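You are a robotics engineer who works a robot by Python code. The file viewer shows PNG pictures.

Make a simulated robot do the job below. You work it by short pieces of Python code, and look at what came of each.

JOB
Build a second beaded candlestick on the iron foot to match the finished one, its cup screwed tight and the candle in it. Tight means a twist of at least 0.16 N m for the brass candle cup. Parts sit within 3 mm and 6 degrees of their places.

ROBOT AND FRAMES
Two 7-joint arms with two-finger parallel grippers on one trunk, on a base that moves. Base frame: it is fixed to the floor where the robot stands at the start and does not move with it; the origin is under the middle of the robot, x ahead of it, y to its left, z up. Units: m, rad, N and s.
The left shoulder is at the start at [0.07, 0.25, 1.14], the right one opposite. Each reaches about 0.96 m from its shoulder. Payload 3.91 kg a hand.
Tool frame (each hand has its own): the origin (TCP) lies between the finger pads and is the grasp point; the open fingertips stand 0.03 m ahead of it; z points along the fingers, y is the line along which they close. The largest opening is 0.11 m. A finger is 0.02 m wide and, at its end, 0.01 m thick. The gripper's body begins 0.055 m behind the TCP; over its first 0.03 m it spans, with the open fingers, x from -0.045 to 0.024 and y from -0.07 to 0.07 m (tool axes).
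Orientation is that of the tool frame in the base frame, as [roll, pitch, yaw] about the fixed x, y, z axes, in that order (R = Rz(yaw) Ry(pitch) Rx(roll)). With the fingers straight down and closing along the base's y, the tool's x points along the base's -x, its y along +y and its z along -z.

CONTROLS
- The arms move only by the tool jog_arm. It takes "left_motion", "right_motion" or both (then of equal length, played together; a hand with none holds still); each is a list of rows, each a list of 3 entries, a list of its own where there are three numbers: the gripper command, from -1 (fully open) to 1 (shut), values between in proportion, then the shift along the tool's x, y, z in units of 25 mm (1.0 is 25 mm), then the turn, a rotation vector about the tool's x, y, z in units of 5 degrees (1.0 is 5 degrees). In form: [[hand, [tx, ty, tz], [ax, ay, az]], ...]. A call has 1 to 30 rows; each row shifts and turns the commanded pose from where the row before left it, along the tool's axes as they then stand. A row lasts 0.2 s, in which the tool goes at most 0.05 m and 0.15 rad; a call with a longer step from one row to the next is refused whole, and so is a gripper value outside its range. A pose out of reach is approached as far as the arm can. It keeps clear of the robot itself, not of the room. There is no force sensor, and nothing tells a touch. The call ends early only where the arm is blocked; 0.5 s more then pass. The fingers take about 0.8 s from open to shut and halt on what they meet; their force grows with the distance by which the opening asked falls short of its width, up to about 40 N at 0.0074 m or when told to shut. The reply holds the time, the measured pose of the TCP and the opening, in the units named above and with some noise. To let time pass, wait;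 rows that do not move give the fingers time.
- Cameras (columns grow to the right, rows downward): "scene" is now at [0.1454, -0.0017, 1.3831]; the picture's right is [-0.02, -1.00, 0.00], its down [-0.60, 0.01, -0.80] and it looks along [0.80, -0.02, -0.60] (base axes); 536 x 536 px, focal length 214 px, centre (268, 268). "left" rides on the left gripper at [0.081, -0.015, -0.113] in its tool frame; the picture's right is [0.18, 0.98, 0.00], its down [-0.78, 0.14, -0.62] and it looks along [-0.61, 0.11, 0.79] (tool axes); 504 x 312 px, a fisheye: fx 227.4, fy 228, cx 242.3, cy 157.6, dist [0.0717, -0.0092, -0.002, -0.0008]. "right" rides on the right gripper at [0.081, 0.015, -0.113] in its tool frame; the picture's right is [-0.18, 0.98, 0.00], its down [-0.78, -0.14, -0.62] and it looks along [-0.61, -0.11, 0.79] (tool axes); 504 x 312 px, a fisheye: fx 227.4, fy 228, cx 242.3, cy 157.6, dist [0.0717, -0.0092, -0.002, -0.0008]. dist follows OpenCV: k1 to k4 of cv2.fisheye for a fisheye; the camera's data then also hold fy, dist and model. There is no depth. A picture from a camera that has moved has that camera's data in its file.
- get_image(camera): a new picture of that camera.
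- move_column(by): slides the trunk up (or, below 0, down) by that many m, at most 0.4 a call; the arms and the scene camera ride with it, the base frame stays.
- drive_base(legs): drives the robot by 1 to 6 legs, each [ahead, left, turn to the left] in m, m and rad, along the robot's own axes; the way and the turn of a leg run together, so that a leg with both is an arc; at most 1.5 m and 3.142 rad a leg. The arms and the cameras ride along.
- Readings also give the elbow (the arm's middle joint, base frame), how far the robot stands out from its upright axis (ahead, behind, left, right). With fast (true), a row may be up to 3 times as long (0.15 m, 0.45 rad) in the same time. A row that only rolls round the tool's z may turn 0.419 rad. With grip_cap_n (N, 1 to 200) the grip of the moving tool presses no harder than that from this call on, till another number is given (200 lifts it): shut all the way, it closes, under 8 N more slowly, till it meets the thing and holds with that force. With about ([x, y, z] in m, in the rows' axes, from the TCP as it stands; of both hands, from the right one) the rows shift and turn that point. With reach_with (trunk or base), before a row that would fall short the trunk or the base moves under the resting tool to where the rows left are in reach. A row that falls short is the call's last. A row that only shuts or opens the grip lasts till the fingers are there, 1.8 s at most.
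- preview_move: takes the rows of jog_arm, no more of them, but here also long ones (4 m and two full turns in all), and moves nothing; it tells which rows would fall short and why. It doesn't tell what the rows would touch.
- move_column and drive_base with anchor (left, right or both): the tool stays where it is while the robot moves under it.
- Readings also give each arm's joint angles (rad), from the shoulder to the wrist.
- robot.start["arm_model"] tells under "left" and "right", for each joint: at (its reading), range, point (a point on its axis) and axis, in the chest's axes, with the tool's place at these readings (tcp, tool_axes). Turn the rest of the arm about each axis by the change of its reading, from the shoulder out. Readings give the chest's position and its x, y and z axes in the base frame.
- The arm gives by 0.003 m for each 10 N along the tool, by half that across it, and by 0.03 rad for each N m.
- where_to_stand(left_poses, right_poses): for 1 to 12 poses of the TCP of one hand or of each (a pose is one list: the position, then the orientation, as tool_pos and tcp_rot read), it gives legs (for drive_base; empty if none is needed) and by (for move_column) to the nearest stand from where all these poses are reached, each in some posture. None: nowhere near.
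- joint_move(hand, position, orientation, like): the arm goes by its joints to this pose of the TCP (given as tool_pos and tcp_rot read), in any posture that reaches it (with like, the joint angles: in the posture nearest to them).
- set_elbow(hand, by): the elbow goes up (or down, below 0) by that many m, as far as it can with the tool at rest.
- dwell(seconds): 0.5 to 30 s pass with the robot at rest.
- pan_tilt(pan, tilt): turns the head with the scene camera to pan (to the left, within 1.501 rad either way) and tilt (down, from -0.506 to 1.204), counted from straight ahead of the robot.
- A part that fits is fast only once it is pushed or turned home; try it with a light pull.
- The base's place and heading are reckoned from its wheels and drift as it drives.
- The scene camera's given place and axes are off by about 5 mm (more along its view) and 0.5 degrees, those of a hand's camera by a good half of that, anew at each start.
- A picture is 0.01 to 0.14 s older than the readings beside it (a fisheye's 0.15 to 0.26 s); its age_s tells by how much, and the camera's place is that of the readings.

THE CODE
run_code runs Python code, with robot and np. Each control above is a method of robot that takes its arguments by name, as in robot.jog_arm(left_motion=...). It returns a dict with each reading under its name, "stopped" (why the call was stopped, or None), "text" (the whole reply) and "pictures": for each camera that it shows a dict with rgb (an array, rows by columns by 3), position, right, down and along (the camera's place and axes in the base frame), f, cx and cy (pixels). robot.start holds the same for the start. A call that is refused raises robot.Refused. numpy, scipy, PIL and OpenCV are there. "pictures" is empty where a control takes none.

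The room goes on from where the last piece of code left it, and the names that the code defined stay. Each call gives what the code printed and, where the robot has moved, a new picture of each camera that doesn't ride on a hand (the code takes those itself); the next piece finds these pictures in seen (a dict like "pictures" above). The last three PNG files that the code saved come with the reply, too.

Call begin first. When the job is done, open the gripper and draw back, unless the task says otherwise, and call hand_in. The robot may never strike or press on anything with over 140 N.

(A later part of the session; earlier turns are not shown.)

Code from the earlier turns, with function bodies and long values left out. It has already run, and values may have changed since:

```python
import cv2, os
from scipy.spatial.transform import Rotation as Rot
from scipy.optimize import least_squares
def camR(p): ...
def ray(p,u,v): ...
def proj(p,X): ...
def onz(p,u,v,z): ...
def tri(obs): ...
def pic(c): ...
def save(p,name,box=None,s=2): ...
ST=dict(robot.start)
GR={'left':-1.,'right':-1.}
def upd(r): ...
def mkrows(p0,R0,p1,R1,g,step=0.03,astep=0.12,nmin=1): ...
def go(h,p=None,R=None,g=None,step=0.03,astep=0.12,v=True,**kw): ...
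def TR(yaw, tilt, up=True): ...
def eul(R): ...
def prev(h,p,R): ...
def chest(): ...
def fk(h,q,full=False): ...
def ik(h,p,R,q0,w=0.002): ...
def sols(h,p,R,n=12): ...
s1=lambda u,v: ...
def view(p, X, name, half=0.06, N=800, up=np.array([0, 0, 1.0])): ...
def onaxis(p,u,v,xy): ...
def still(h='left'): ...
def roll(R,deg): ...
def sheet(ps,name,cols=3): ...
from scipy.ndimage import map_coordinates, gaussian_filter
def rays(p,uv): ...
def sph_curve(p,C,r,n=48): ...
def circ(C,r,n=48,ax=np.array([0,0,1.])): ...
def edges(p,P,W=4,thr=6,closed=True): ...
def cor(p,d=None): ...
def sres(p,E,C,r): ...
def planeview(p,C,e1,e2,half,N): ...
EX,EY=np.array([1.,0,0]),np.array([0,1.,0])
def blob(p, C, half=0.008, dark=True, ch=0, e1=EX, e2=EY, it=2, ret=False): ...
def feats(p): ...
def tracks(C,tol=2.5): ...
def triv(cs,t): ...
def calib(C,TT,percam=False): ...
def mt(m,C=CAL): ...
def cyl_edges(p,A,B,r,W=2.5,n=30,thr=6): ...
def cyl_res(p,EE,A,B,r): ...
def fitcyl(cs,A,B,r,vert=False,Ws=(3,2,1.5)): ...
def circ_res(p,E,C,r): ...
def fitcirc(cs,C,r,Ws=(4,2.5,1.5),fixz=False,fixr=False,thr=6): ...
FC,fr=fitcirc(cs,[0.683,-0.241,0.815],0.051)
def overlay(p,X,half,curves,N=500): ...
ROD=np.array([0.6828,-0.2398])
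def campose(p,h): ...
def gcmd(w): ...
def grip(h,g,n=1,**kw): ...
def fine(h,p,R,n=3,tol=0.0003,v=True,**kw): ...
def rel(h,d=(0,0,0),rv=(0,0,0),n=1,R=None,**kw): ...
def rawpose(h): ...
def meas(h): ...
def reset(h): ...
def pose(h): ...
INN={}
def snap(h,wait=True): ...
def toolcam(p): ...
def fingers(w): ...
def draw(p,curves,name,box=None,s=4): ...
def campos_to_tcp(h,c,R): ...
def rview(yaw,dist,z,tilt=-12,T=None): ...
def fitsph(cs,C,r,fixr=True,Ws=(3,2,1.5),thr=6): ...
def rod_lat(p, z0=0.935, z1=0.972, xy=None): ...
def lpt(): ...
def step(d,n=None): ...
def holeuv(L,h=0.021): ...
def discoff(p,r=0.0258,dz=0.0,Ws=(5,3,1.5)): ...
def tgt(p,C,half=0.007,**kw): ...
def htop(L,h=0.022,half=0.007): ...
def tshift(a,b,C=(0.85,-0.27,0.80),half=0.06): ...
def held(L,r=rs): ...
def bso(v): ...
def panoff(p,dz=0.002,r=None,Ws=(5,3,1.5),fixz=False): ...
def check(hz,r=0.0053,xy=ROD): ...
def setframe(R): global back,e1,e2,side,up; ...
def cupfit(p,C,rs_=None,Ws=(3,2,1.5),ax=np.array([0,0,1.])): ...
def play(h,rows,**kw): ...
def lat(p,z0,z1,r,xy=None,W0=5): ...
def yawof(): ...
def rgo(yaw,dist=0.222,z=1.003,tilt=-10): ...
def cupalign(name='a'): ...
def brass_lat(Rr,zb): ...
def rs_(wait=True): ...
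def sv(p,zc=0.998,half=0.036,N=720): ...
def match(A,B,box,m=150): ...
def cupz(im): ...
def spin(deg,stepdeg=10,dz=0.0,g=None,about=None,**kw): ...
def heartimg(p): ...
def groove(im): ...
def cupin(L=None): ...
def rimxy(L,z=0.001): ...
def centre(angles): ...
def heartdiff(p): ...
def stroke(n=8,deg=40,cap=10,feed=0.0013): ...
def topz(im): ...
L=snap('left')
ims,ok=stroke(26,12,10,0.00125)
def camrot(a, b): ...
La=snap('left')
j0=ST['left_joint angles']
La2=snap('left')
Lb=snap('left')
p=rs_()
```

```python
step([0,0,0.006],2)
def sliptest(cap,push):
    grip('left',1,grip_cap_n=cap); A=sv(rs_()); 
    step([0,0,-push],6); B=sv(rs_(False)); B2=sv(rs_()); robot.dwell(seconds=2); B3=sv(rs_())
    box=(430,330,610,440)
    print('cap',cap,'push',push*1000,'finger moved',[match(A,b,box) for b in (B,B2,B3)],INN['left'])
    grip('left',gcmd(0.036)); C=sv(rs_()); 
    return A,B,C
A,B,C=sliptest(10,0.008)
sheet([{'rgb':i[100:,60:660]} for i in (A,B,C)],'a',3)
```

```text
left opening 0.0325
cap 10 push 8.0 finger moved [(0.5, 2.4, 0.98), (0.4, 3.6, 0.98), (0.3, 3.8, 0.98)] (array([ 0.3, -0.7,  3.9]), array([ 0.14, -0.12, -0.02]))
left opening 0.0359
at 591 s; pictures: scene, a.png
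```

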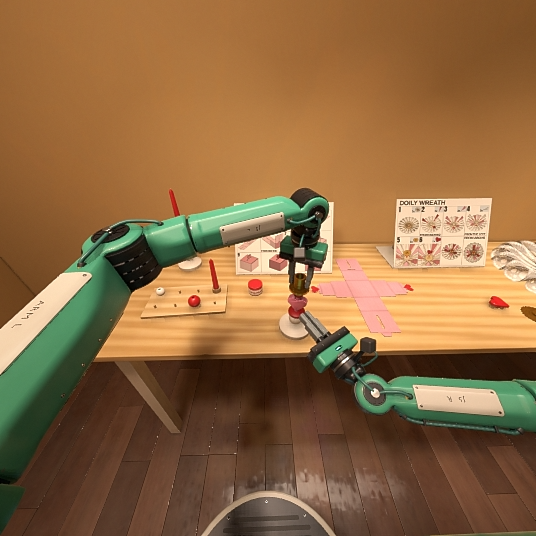

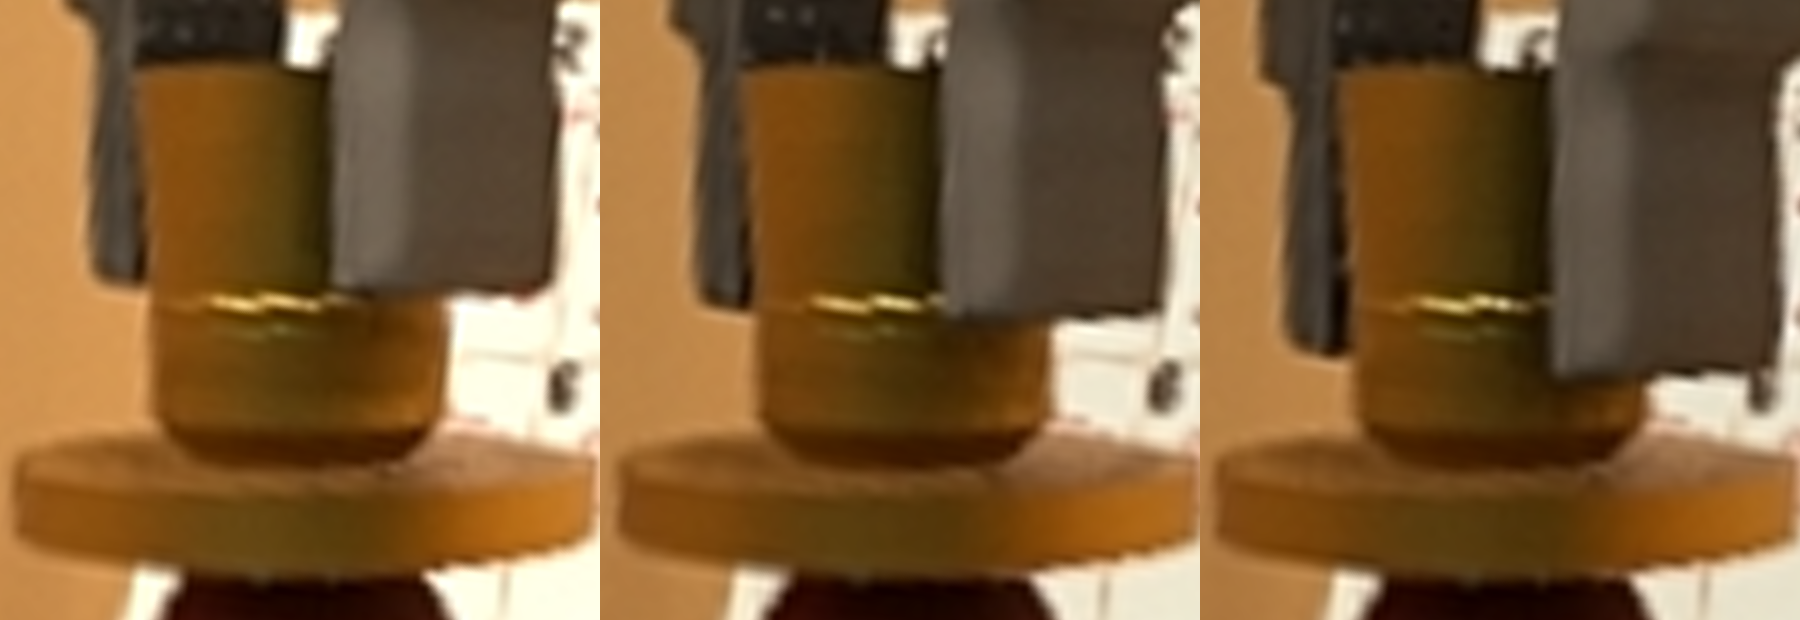

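```python
grip('left',gcmd(0.05)); step([0,0,0.002],1)
spin(-(70+360-yawof())%360*0-(360-(yawof()-70)),20); print(round(yawof()),ST['left_joint angles'])
Rf=TR(55,30); GF=np.array([-0.004,0,0.023]); bf=-np.array([np.cos(np.radians(55)),np.sin(np.radians(55)),0])
FP=np.array([*ROD,0.811])
p1=FP+0.11*bf+[0,0,0.12]-Rf@GF; p2=FP+0.07*bf+[0,0,0.03]-Rf@GF
print(prev('right',p1,Rf))
q=ST['right_joint angles'];print(q)
for p in (p1,p2,FP-Rf@GF):
    qq,e=ik('right',p,Rf,q); print(np.round(qq,2),round(e,4),fk('right',qq,True)[2][3])
```

```text
left opening 0.0502
70 [1.724, 0.037, -1.597, 1.307, -1.417, 1.588, 2.683]
every row is in reach
[0.897, 0.99, -1.613, 2.302, -1.077, -0.899, -1.187]
[ 1.4   1.23 -1.65  2.04 -1.03  0.46 -0.82] 0.0 [ 0.2083 -0.6751  1.1118]
[ 1.32  1.08 -1.77  1.92 -0.98  0.29 -0.97] 0.0 [ 0.263  -0.6575  1.0826]
[ 1.38  0.87 -1.91  1.82 -0.95  0.15 -0.94] 0.0 [ 0.3383 -0.6223  1.0808]
at 595 s; pictures: scene
```

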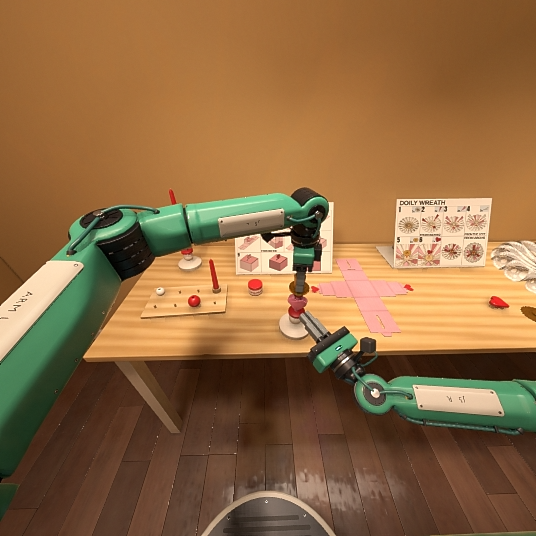

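```python
Rf=TR(25,30); bf=-np.array([np.cos(np.radians(25)),np.sin(np.radians(25)),0])
p1=FP+0.11*bf+[0,0,0.12]-Rf@GF; p2=FP+0.075*bf+[0,0,0.025]-Rf@GF
for p in (p1,p2,FP-Rf@GF):
    qq,e=ik('right',p,Rf,q); print(np.round(qq,2),round(e,4),fk('right',qq,True)[2][3])
t=prev('right',p1,Rf); print(t)
if 'every row' in t:
    go('right',p1,Rf,step=0.02,astep=0.08)
    go('right',p2,Rf,g=-1,step=0.02); print(ST['right_joint angles'],ST['right_opening'])
    Rr=snap('right'); c,r_=fitcirc([Rr],FC,fr,fixz=True); c,r_=fitcirc([Rr],FC,0.0512,fixr=True)
    draw(Rr,[circ(c,r_),Rr['tp']+fingers(0.11)@Rr['tR'].T],'a',None,2)
```

```text
[ 1.58  1.18 -1.94  2.42  0.28 -0.66 -1.88] 0.0001 [ 0.2323 -0.6707  1.1331]
[ 1.43  1.01 -2.04  2.23 -0.1  -0.64 -1.59] 0.0001 [ 0.2927 -0.6481  1.0979]
[ 1.44  0.8  -2.05  2.03 -0.1  -0.62 -1.5 ] 0.0001 [ 0.3635 -0.6077  1.0916]
every row is in reach
right at [ 0.5666 -0.2943  0.9465] err mm [-0.3 -0.5  0.5] deg [0.2 0.1 0.3] open 0.0059
right at [ 0.5989 -0.2789  0.8518] err mm [0.3 0.1 0.8] deg [-0.1 -0.1 -0. ] open 0.1099
[1.267, 1.04, -1.85, 2.238, -0.021, -0.641, -1.752] 0.1099
C [ 0.6808 -0.2404  0.8154] dia 103.52 med 0.13
C [ 0.6794 -0.2412  0.8172] dia 102.4 med 0.13
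at 600 s; pictures: scene, a.png
```

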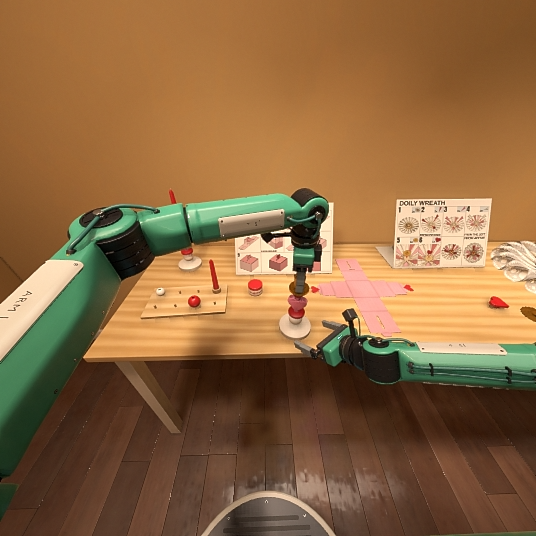

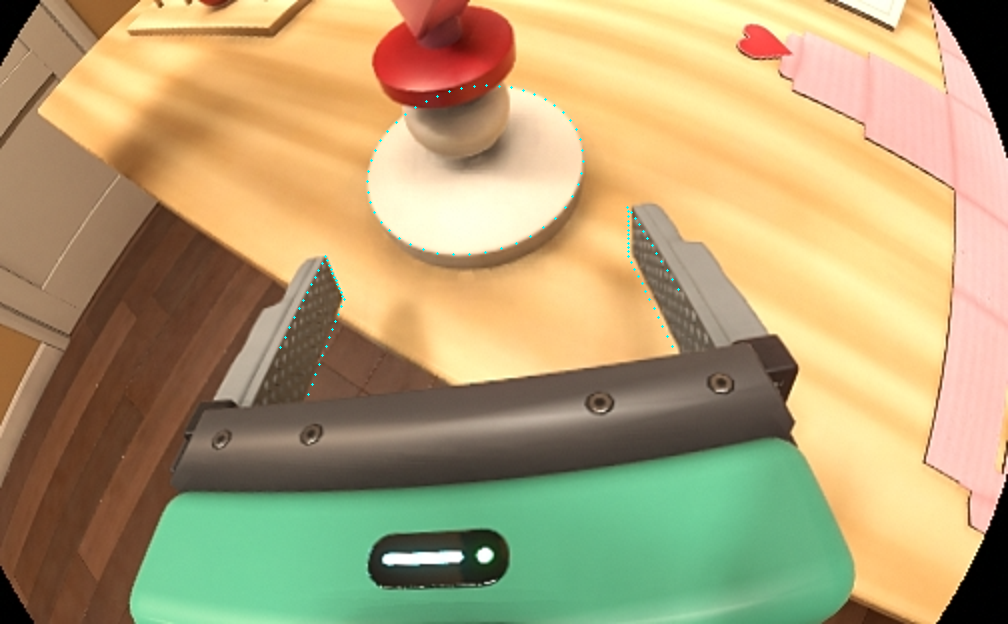

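```python
GF=np.array([-0.004,0.0008,0.023]); FP=np.array([0.6805,-0.2406,0.8125])
def footoff():
    import io,contextlib
    Rr=snap('right')
    with contextlib.redirect_stdout(io.StringIO()): c,r_=fitcirc([Rr],[*FP[:2],0.8158],0.0515,fixz=True)
    d=c-(Rr['tp']+Rr['tR']@GF); print('foot ahead, right, up',np.round([-d@bf*1000,d@Rr['tR'][:,1]*1000,d[2]*1000],1),round(r_*2000,1)); return Rr,c,r_
go('right',FP+0.04*bf-Rf@GF,Rf,step=0.01); Rr,c,r_=footoff()
go('right',np.r_[c[:2],0.8122]+0.018*bf-Rf@GF,Rf,step=0.006); Rr,c,r_=footoff()
draw(Rr,[circ(c,r_)],'a',None,2);
```

```text
right at [ 0.6278 -0.2645  0.8277] err mm [ 0.1 -0.1  0.2] deg [-0.1 -0.1  0. ] open 0.1099
foot ahead, right, up [40.4 -0.2  3.1] 103.3
right at [ 0.648  -0.2545  0.8266] err mm [-0.1  0.4 -0.5] deg [-0.1 -0.1 -0. ] open 0.1099
foot ahead, right, up [17.7  0.6  4.1] 102.5
at 604 s; pictures: scene, a.png
```

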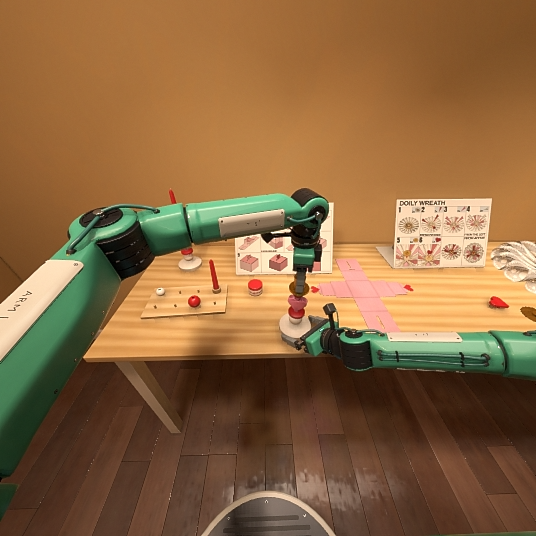

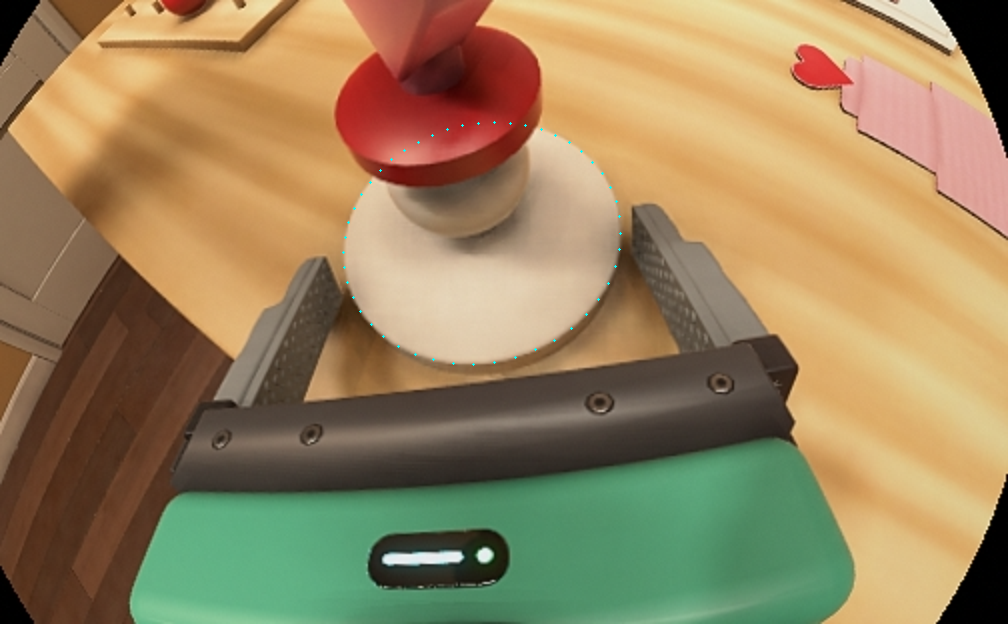

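```python
go('right',np.r_[c[:2],0.8115]-Rf@GF,Rf,step=0.005); Rr,c,r_=footoff()
grip('right',1,grip_cap_n=30); Rr,c,r_=footoff(); save(Rr,'a')
s=centre([0,90,90,-90,-90])
L=snap('left'); save(L,'b'); print(pose('left')[0],cupin(L))
```

```text
right at [ 0.6646 -0.248   0.8271] err mm [ 0.4 -0.5  0.6] deg [0.  0.2 0.1] open 0.1099
foot ahead, right, up [-0.3 -0.6  3.7] 102.8
right opening 0.1032
foot ahead, right, up [-0.2 -0.3  3.7] 102.9
70 [0.93 0.3 ] 32.1
-20 [-0.66  1.85] 32.4
-110 [1.06 2.19] 32.0
-20 [0.05 1.51] 32.4
70 [ 1.45 -0.75] 32.0
axis in view [1.1354 1.233 ] world offset of cup [-1.316   0.3361] res [-0.06  0.41 -0.44  0.47 -0.22 -0.39  0.27  0.14  0.45 -0.63]
[ 0.6818 -0.2412  1.0199] [ 0.47 -0.51  2.45]
at 615 s; pictures: scene, a.png, b.png
```

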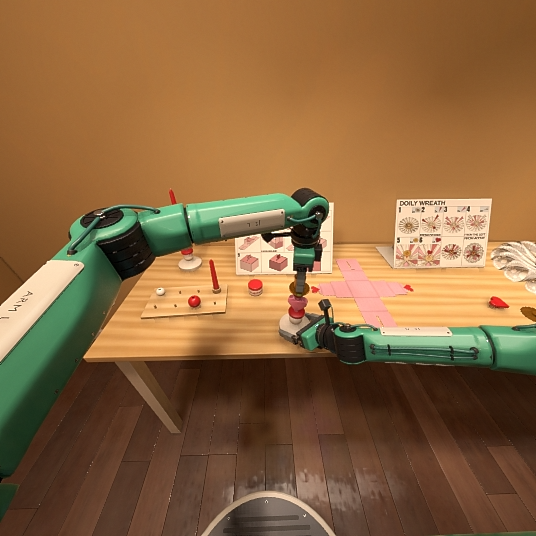

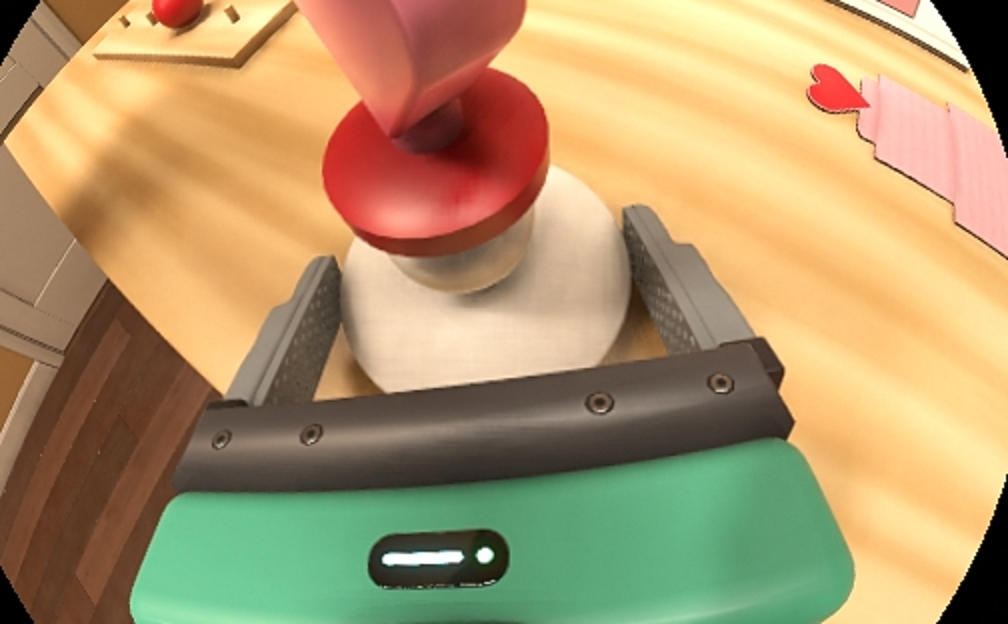

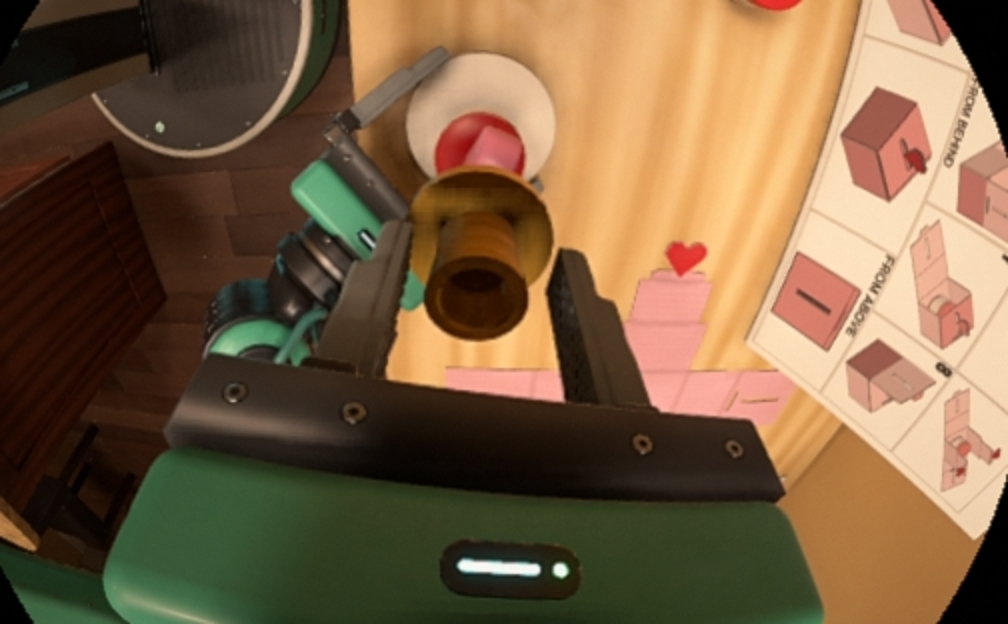

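```python
step([-0.0013,0.0003,-0.001],1)
RH0=snap('right')
grip('left',1,grip_cap_n=18)
Lp=snap('left'); tot=0; ims=[]
def hpos(p):
    # sideways place of the heart's tip edge in the right camera
    T_=RH0['rgb'][20:72,175:235]; r=cv2.matchTemplate(cv2.resize(p['rgb'][10:82,155:255],None,fx=5,fy=5),cv2.resize(T_,None,fx=5,fy=5),cv2.TM_CCOEFF_NORMED); _,mx,_,(u,v)=cv2.minMaxLoc(r); return round(u/5-20,1),round(v/5-10,1),round(mx,3)
for k in range(10):
    spin(3,1.5); L=snap('left'); a=camrot(Lp,L); tot+=a[0]; Lp=L
    print(3*(k+1),'turned',a[0],round(tot,2),'open',ST['left_opening'],ST['right_opening'],'heart',hpos(pic('right')))
```

```text
left opening 0.0321
3 turned 2.874 2.87 open 0.0321 0.1032 heart (0.0, 0.0, 0.997)
6 turned 2.942 5.82 open 0.0321 0.1032 heart (-0.2, 0.0, 0.994)
9 turned 3.022 8.84 open 0.0322 0.1032 heart (-0.2, 0.0, 0.989)
12 turned 3.001 11.84 open 0.0321 0.1032 heart (-0.2, 0.0, 0.987)
15 turned 3.057 14.9 open 0.0321 0.1032 heart (-0.2, 0.0, 0.984)
18 turned 3.134 18.03 open 0.0319 0.1032 heart (-0.2, 0.0, 0.983)
21 turned 2.85 20.88 open 0.0317 0.1032 heart (-0.2, 0.0, 0.982)
24 turned 3.039 23.92 open 0.031 0.1032 heart (-0.2, 0.0, 0.983)
27 turned 2.808 26.73 open 0.0308 0.1032 heart (-0.2, 0.0, 0.981)
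30 turned 2.933 29.66 open 0.0308 0.1032 heart (-0.4, 0.0, 0.972)
at 630 s; pictures: scene
```

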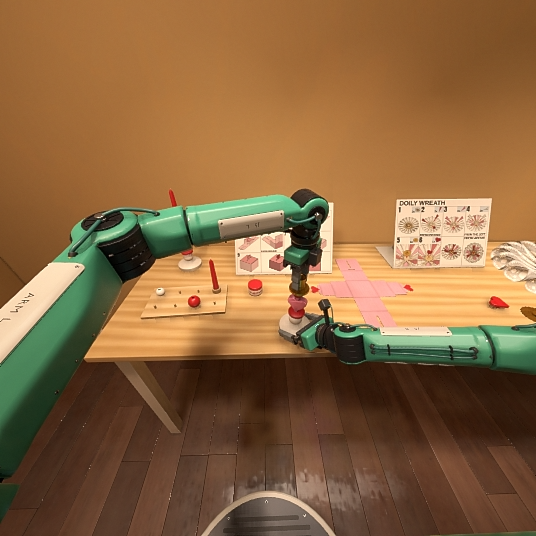

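```python
for k in range(15):
    spin(4,2); L=snap('left'); a=camrot(Lp,L); tot+=a[0]; Lp=L
    print(30+4*(k+1),'turned',a[0],round(tot,2),'open',ST['left_opening'],ST['right_opening'],'heart',hpos(pic('right')),ST['left_joint angles'][6])
grip('left',gcmd(0.05)); Lb=snap('left'); print('spring-back',camrot(Lp,Lb),ST['left_joint angles'][6])
sheet([Lp,Lb,RH0,snap('right',False)],'a',2)
```

```text
34 turned 4.1 33.76 open 0.0308 0.1032 heart (-0.2, 0.0, 0.958) 2.096
38 turned 3.841 37.6 open 0.0308 0.1032 heart (-0.2, 0.2, 0.942) 2.03
42 turned 3.968 41.57 open 0.0308 0.1032 heart (-0.2, 0.2, 0.928) 1.96
46 turned 3.975 45.54 open 0.0308 0.1032 heart (0.0, 0.2, 0.913) 1.89
50 turned 3.842 49.39 open 0.0308 0.1032 heart (-0.2, 0.4, 0.9) 1.822
54 turned 3.992 53.38 open 0.0308 0.1032 heart (-0.4, 0.6, 0.884) 1.756
58 turned 3.971 57.35 open 0.0308 0.1032 heart (-1.2, 1.4, 0.863) 1.686
62 turned 3.925 61.27 open 0.0309 0.1032 heart (-2.4, 2.6, 0.842) 1.618
66 turned 4.084 65.36 open 0.0309 0.1032 heart (-3.4, 3.4, 0.827) 1.545
70 turned 3.947 69.31 open 0.0309 0.1032 heart (-4.0, 4.0, 0.812) 1.478
74 turned 4.013 73.32 open 0.0309 0.1032 heart (-2.8, 3.2, 0.798) 1.408
78 turned 4.013 77.33 open 0.0309 0.1032 heart (-3.6, 4.0, 0.78) 1.337
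82 turned 4.009 81.34 open 0.031 0.1032 heart (-4.6, 5.0, 0.767) 1.264
86 turned 3.879 85.22 open 0.0311 0.1032 heart (-5.0, 5.6, 0.743) 1.201
90 turned 4.018 89.24 open 0.0317 0.1032 heart (-4.0, 5.0, 0.729) 1.127
left opening 0.0494
spring-back (np.float64(0.018), array([0.06, 0.03]), array([-0.29,  0.13, -0.39]), 76) 1.126
at 651 s; pictures: scene, a.png
```

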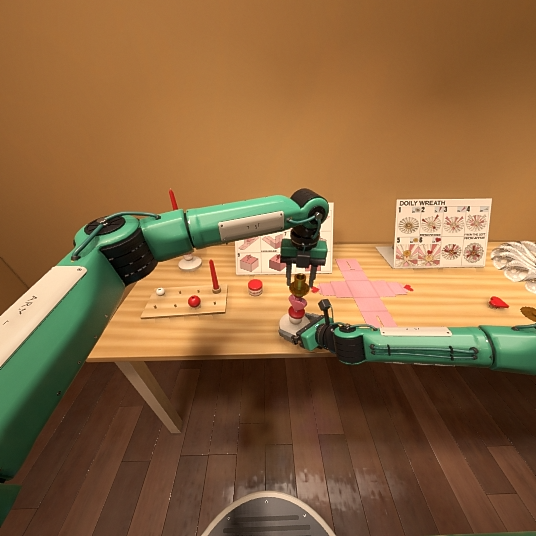

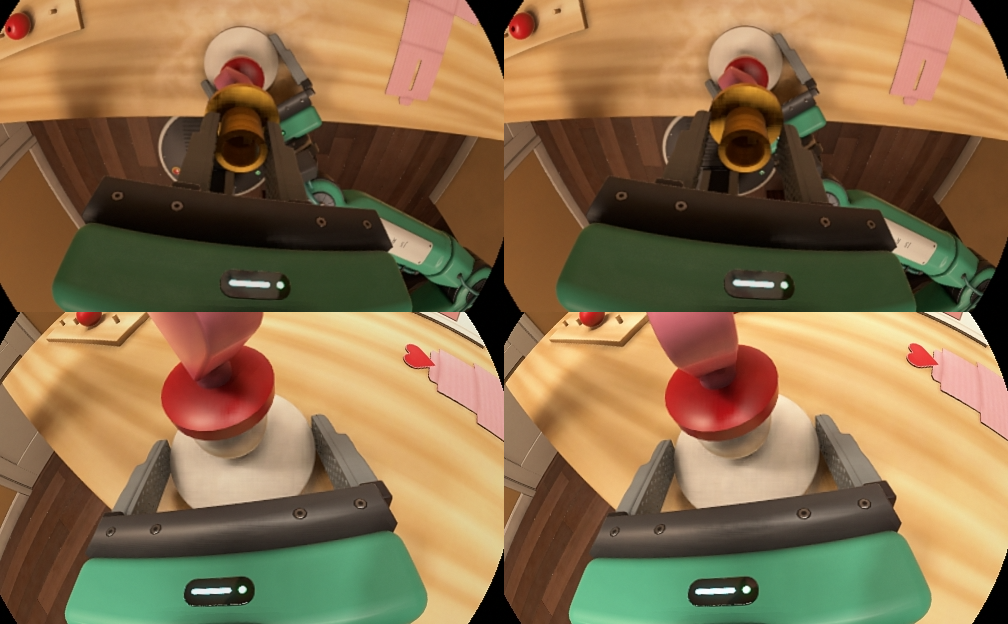

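```python
def avg(h,n=8):
    p=snap(h); acc=p['rgb'].astype(float)
    for i in range(n-1):
        robot.dwell(seconds=0.5); acc+=pic(h)['rgb']
    p['rgb']=(acc/n).astype(np.float32); return p
RH1=snap('right')
def enh(p,z=0.819,C=None):
    im,_=planeview(p,[*(FP[:2] if C is None else C),z],-EY,-EX,0.055,660); g=im.astype(float).mean(2); d=gaussian_filter(g,2)-gaussian_filter(g,25)
    return {'rgb':np.repeat(np.clip(128+d*18,0,255).astype(np.uint8)[...,None],3,2)}
sheet([enh(RH0),enh(RH1)],'a',2)
sheet([draw(p,[],None,(140,0,340,200),4) for p in (RH0,RH1)],'b',2)
```

```text
at 651 s; pictures: scene, a.png, b.png
```

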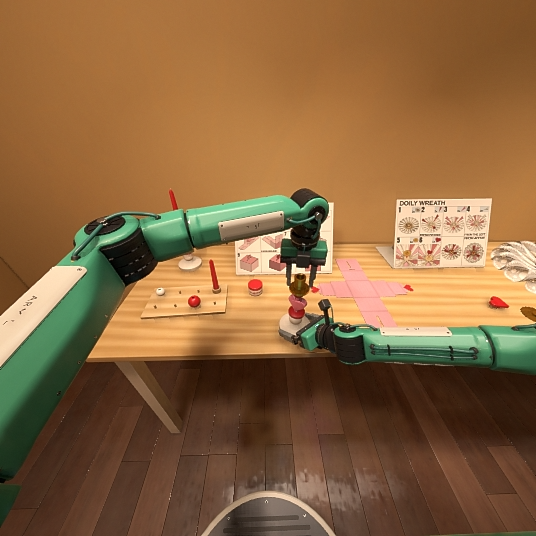

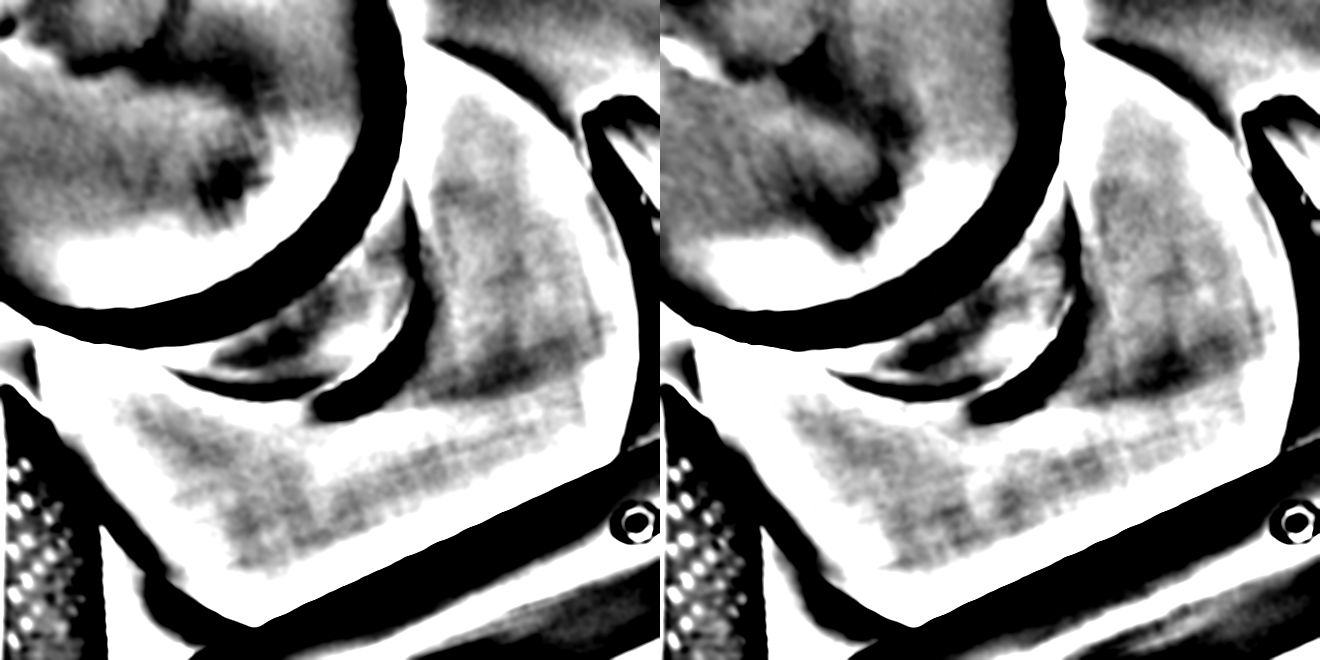

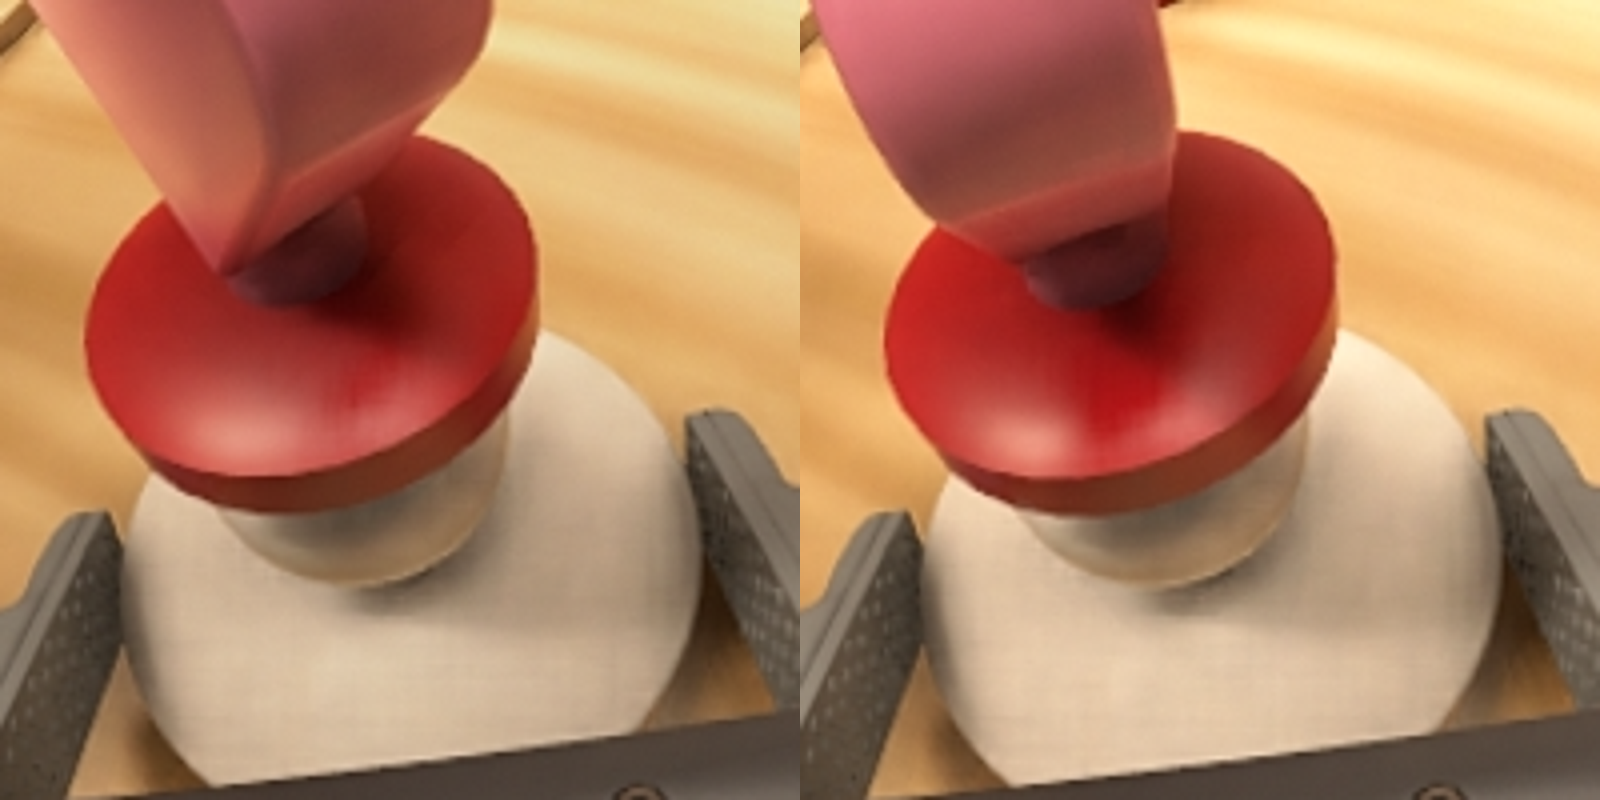

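```python
def hedge(p,row=6):
    im=p['rgb'].astype(float); s=(im[row-2:row+3,:,1]/(im[row-2:row+3,:,0]+1)).mean(0); g=np.gradient(gaussian_filter(s,0.8))
    out=[]
    for a,b,sg in ((100,185,-1),(200,290,1)):
        i=a+np.argmax(sg*g[a:b]); w=np.clip(sg*g[i-2:i+3],0,None); out.append(round(float((w*np.arange(i-2,i+3)).sum()/w.sum()),1))
    return out
print(hedge(RH0),hedge(RH1))
spin(-45,15)
grip('left',1,grip_cap_n=10); print(hedge(snap('right')))
for k in range(14):
    spin(6,3); print(6*(k+1),ST['left_opening'],hedge(snap('right')))
grip('left',gcmd(0.05)); print(hedge(snap('right')))
```

```text
[113.2, 261.8] [138.0, 229.7]
left opening 0.0313
[138.0, 229.9]
6 0.0316 [138.1, 228.7]
12 0.032 [139.9, 227.2]
18 0.0322 [139.9, 227.3]
24 0.0324 [139.0, 227.3]
30 0.0323 [139.9, 227.2]
36 0.0315 [139.9, 227.3]
42 0.0312 [139.9, 227.2]
48 0.0321 [139.9, 227.2]
54 0.0326 [139.9, 227.2]
60 0.0323 [139.9, 227.3]
66 0.032 [139.9, 227.2]
72 0.0316 [139.9, 227.2]
78 0.0314 [138.1, 227.2]
84 0.0322 [138.1, 227.3]
left opening 0.0496
[138.1, 227.3]
at 673 s; pictures: scene
```

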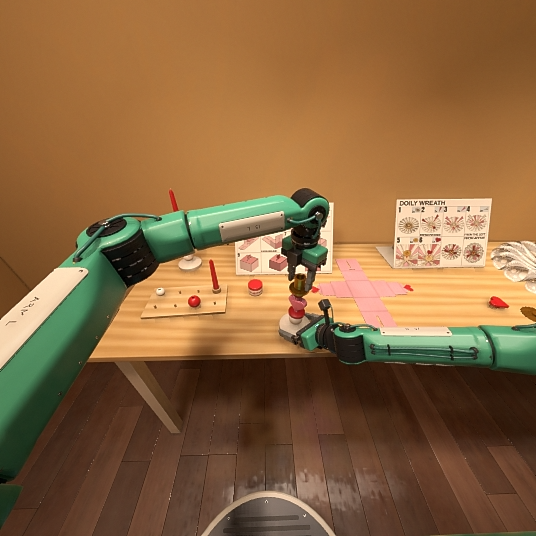

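```python
grip('right',-1)
go('right',pose('right')[0]+0.075*bf+[0,0,0.004],step=0.012)
go('right',pose('right')[0]+0.03*bf+[0,0,0.09],step=0.02)
def hpose(yaw,backd=0.0,z=0.918,tilt=0):
    R=TR(yaw,tilt); return np.r_[AX,z]-R@[0,0.0008,0.008+backd],R
AX=np.array([0.6812,-0.2402])
p,R=hpose(14,0.075,0.925); t=prev('right',p,R); print(t)
if 'every row' in t:
    go('right',p,R,g=gcmd(0.05),step=0.02); print(ST['right_joint angles'])
    Rr=snap('right'); save(Rr,'a'); view(Rr,[*AX,0.92],'b',0.05,800)
    print(np.degrees(np.arctan2(*(AX-Rr['position'][:2])[::-1])))
    pp,RR=pose('right'); rows=[]
    for y in [14,14,25,37,49,60,71]:
        p,R=hpose(y); rows+=mkrows(pp,RR,p,R,0,0.1,0.3); pp,RR=p,R
    print(robot.preview_move(right_motion=rows)['text'])
    q=ST['right_joint angles']
    for y in [14,35,55,71]:
        q,e=ik('right',*hpose(y),q); print(np.round(q,2))
```

```text
right opening 0.1101
right at [ 0.5964 -0.2803  0.8307] err mm [-0.2 -0.6 -0.4] deg [ 0.  -0.  -0.1] open 0.1101
right at [ 0.5699 -0.2932  0.92  ] err mm [ 0.6 -0.2 -0.7] deg [-0.   0.  -0.1] open 0.1101
every row is in reach
right at [ 0.5998 -0.2592  0.925 ] err mm [-0.6  0.3 -0. ] deg [-0.2  0.1  0.1] open 0.0539
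[0.963, 0.983, -1.634, 2.299, -0.771, -0.958, -1.353]
18.48494380657071
every row is in reach
[ 1.02  0.83 -1.6   2.09 -0.7  -0.89 -1.34]
[ 0.97  0.93 -1.48  2.   -1.08 -0.36 -0.96]
[ 1.53  0.86 -2.14  1.83 -1.98 -0.58  0.17]
[ 1.67  0.72 -2.35  1.65 -2.29 -0.87  0.54]
at 679 s; pictures: scene, a.png, b.png
```

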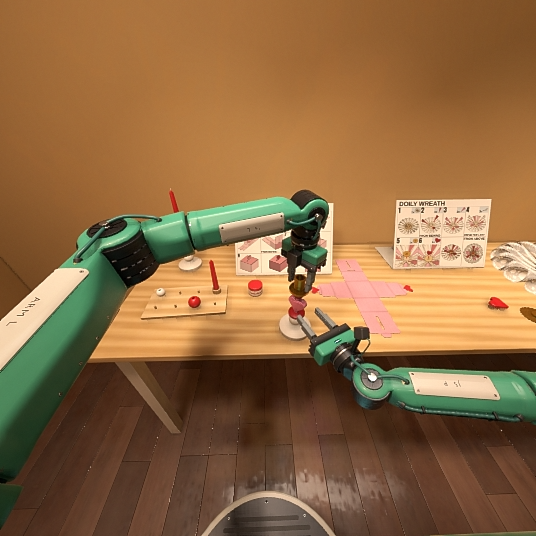

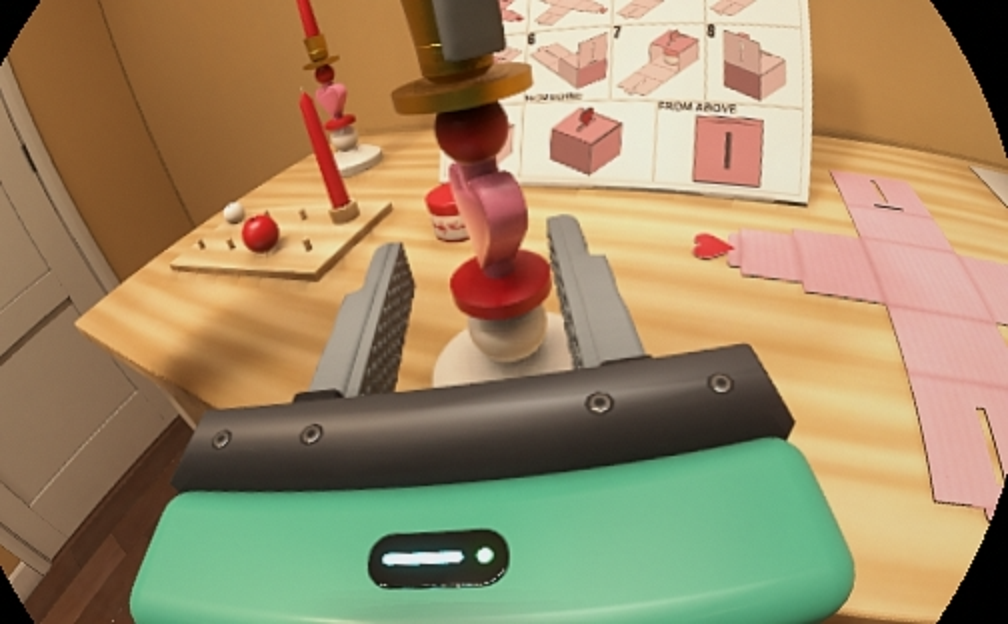

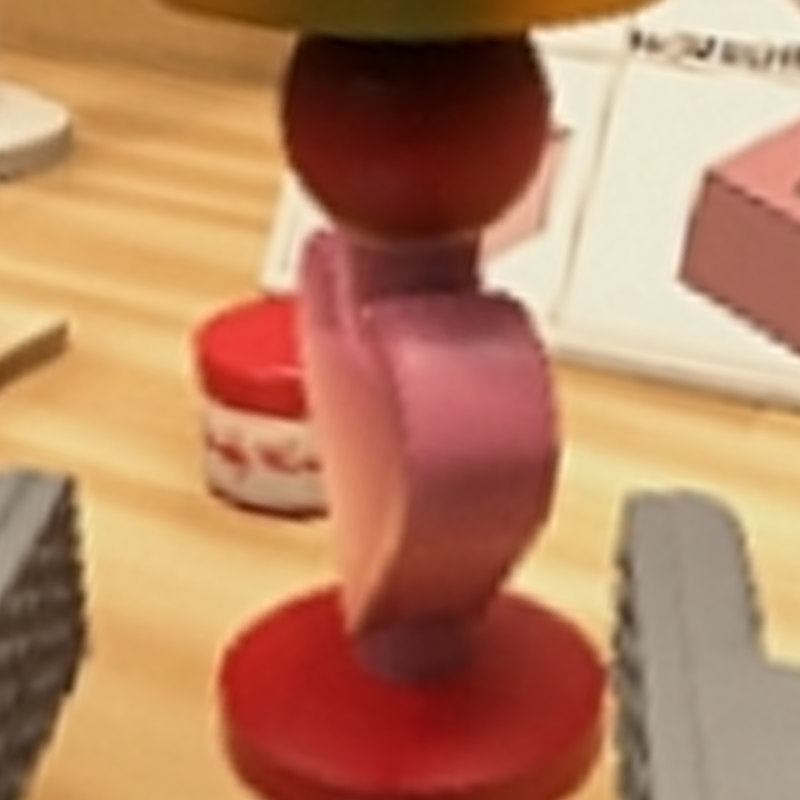

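```python
def hpose(yaw,backd=0.0,z=0.916,tilt=-10):
    R=TR(yaw,tilt); return np.r_[AX,z]-R@[0,0.0008,0.008+backd],R
def sweep(y0,y1,dy=4,**kw):
    pp,RR=pose('right'); rows=[]; n=max(1,int(np.ceil(abs(y1-y0)/dy)))
    c=pp+RR@[0,0.0008,0.008]; Rz=Rot.from_euler('z',(y1-y0)/n,degrees=True).as_matrix()
    for k in range(n):
        p=c+Rz@(pp-c); R=Rz@RR; rows+=mkrows(pp,RR,p,R,GR['right'],0.05,0.14); pp,RR=p,R
    return play('right',rows,**kw)
go('right',*hpose(34,0.07),g=-1,step=0.015,astep=0.08)
go('right',*hpose(34),step=0.012)
def axin():
    import io,contextlib
    Rr=snap('right')
    with contextlib.redirect_stdout(io.StringIO()): c,_=fitsph([Rr],[*AX,0.9555],0.0156,Ws=(6,3,1.5))
    d=c-(Rr['tp']+Rr['tR']@[0,0.0008,0.008]); f=Rr['tR'][:,2]*[1,1,0]; f/=np.linalg.norm(f)
    return Rr,np.round([d@f*1000,d@Rr['tR'][:,1]*1000,c[2]*1000],1)
ims=[]
for y0,y1 in [(34,34),(34,46),(46,58),(58,71),(71,52),(52,34)]:
    if y0!=y1: sweep(y0,y1)
    Rr,d=axin(); ims.append(Rr); print(y1,d,ST['right_joint angles'],INN['right'])
sheet(ims,'a',3)
```

```text
right at [ 0.617  -0.2823  0.9018] err mm [-0.1  0.2 -0.6] deg [ 0.2 -0.2 -0. ] open 0.1102
right at [ 0.6739 -0.2427  0.9149] err mm [-0.3  1.2  0.3] deg [-0.1 -0.1 -0.1] open 0.1102
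34 [ -0.1   1.7 957.4] [0.979, 0.902, -1.571, 1.953, -1.445, -0.567, -0.642] (array([-0.5,  1.8,  0.5]), array([-0.11, -0.21, -0.18]))
46 [  0.6   0.8 957. ] [1.101, 0.913, -1.682, 1.866, -1.901, -0.545, -0.106] (array([-1.1, -0.8,  0.3]), array([ 0.2 ,  0.14, -0.19]))
58 [  0.2  -0.7 956.5] [1.285, 0.876, -1.881, 1.752, -2.239, -0.689, 0.323] (array([ 1.3, -2.3,  0.1]), array([0.03, 0.24, 0.35]))
71 [ -2.3  -0.4 957.1] [1.401, 0.801, -2.019, 1.613, -2.456, -0.902, 0.599] (array([1.4, 0.5, 0.5]), array([-0.15,  0.06,  0.2 ]))
52 [ -1.2  -0.4 956.6] [1.192, 0.901, -1.775, 1.81, -2.105, -0.599, 0.148] (array([ 0.7, -0.1,  0.7]), array([0.13, 0.13, 0.  ]))
34 [ -1.6   0.8 957.8] [0.908, 0.899, -1.477, 1.95, -1.468, -0.513, -0.641] (array([-0.1,  1.2, -0.2]), array([ 0.03,  0.02, -0.02]))
at 692 s; pictures: scene, a.png
```

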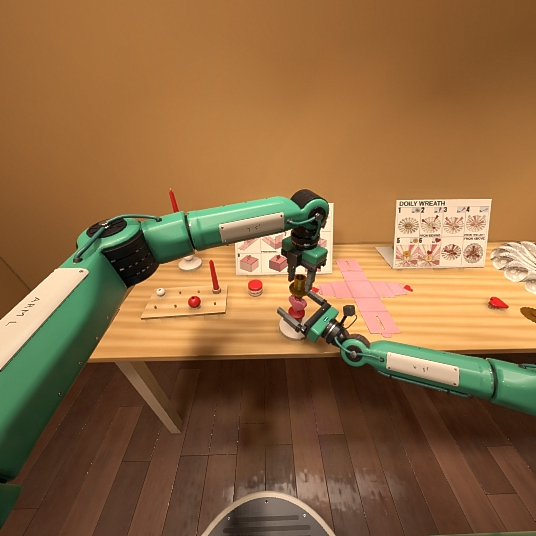

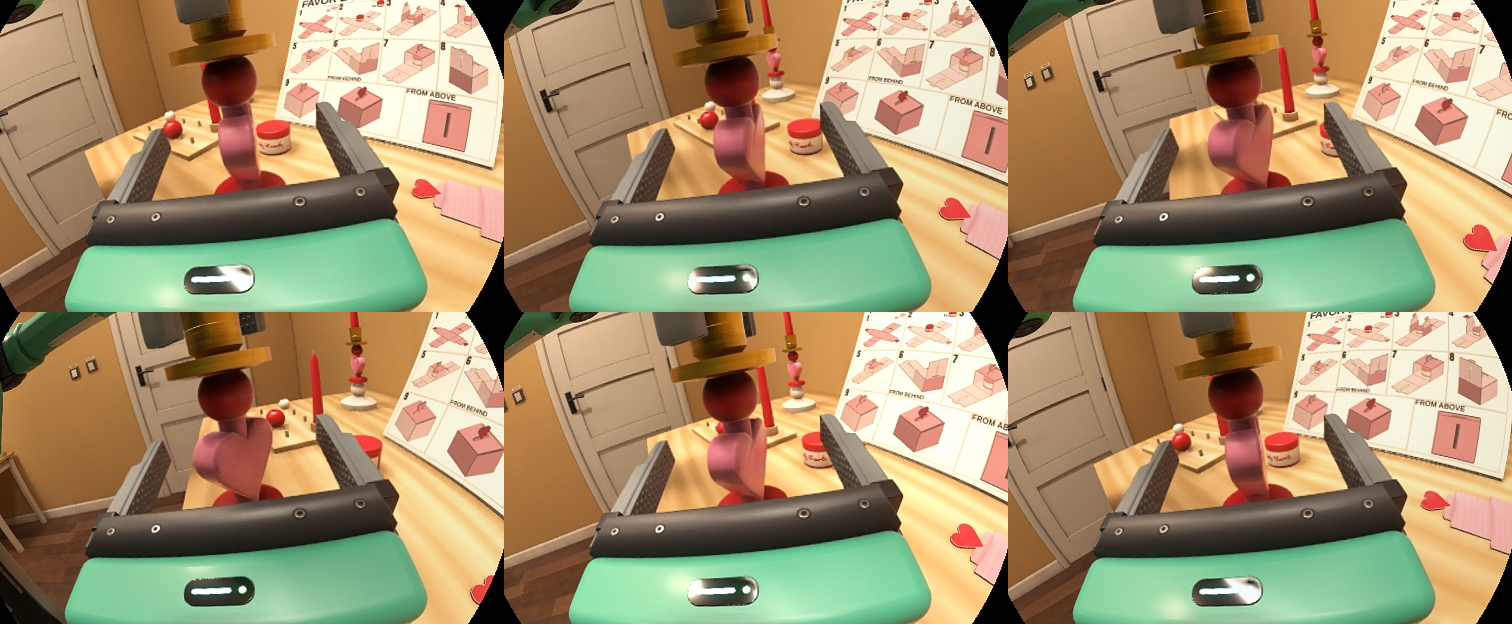

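```python
L=snap('left'); xy,d=rimxy(L); print(xy,d)
dd=L['tR']@np.r_[(xy-[1.3,1.2])/1000,0]; dd[2]=0
if np.linalg.norm(dd)>0.0006: step(dd,1); L=snap('left'); print(rimxy(L))
rel('right',pose('right')[1][:,1]*0.0006)
grip('left',1,grip_cap_n=30); o0=ST['left_opening']
grip('right',gcmd(0.03),grip_cap_n=30); Ra=snap('right')
grip('right',1,grip_cap_n=30); Rb=snap('right'); La=snap('left',False)
sweep(0,12,2); Rc=snap('right'); Lb=snap('left',False)
print(ST['left_opening'],ST['right_opening'],INN['right'],camrot(La,Lb))
sheet([Ra,Rb,Rc,La,Lb],'a',3)
```

```text
[0.3912 1.0688] 32.42692229864772
(array([0.3899, 1.0875]), np.float64(32.404388052679394))
left opening 0.0315
right opening 0.0299
right opening 0.0177
0.0319 0.0172 (array([ 0.9, -1.1, -0.1]), array([-0.09, -0.12, -0.91])) (np.float64(-0.187), array([ 0.05, -0.01]), array([-0.12, -0.52, -0.05]), 161)
at 701 s; pictures: scene, a.png
```

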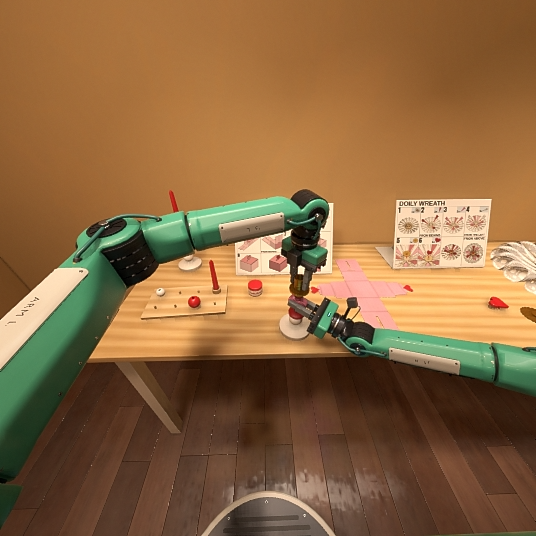

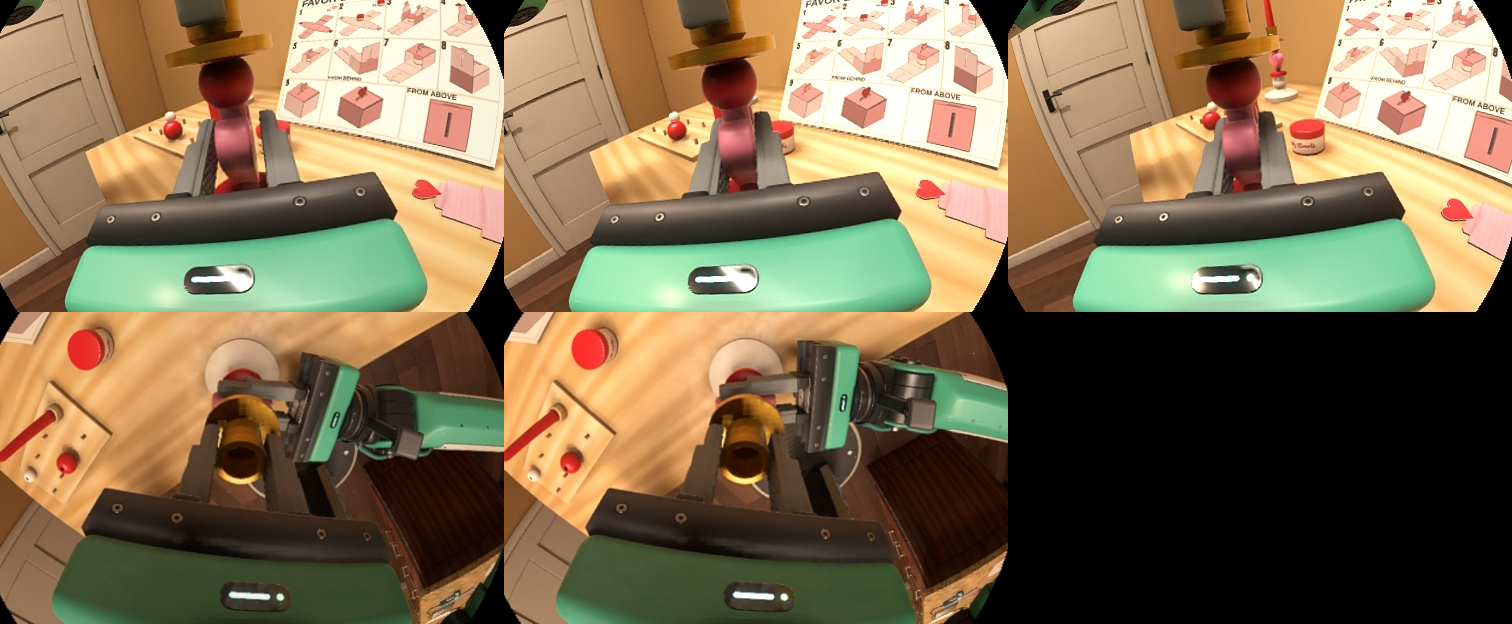

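```python
for k in range(3):
    sweep(0,3,1.5); Lc=snap('left'); R=pose('right')[1]
    print(round(np.degrees(np.arctan2(R[1,2],R[0,2])),1),ST['left_opening'],ST['right_opening'],INN['right'],camrot(La,Lc))
Rd_=snap('right')
sheet([draw(p,[],None,(150,0,330,190),3) for p in (Rb,Rc,Rd_)],'a',3)
```

```text
48.6 0.0319 0.0172 (array([-0.1, -0.1, -0.5]), array([-0.05, -0.05, -0.32])) (np.float64(-0.181), array([0.09, 0.03]), array([ 0.37, -0.37, -0.29]), 157)
51.4 0.0319 0.0172 (array([-0.3,  0.6, -0.1]), array([-0.07,  0.05, -0.75])) (np.float64(-0.163), array([0.06, 0.05]), array([ 0.27, -0.31,  0.06]), 153)
54.3 0.0319 0.0172 (array([-0.3, -0. ,  0.3]), array([-0.02,  0.01, -0.52])) (np.float64(-0.153), array([0.05, 0.07]), array([ 0.17, -0.23,  0.21]), 150)
at 705 s; pictures: scene, a.png
```

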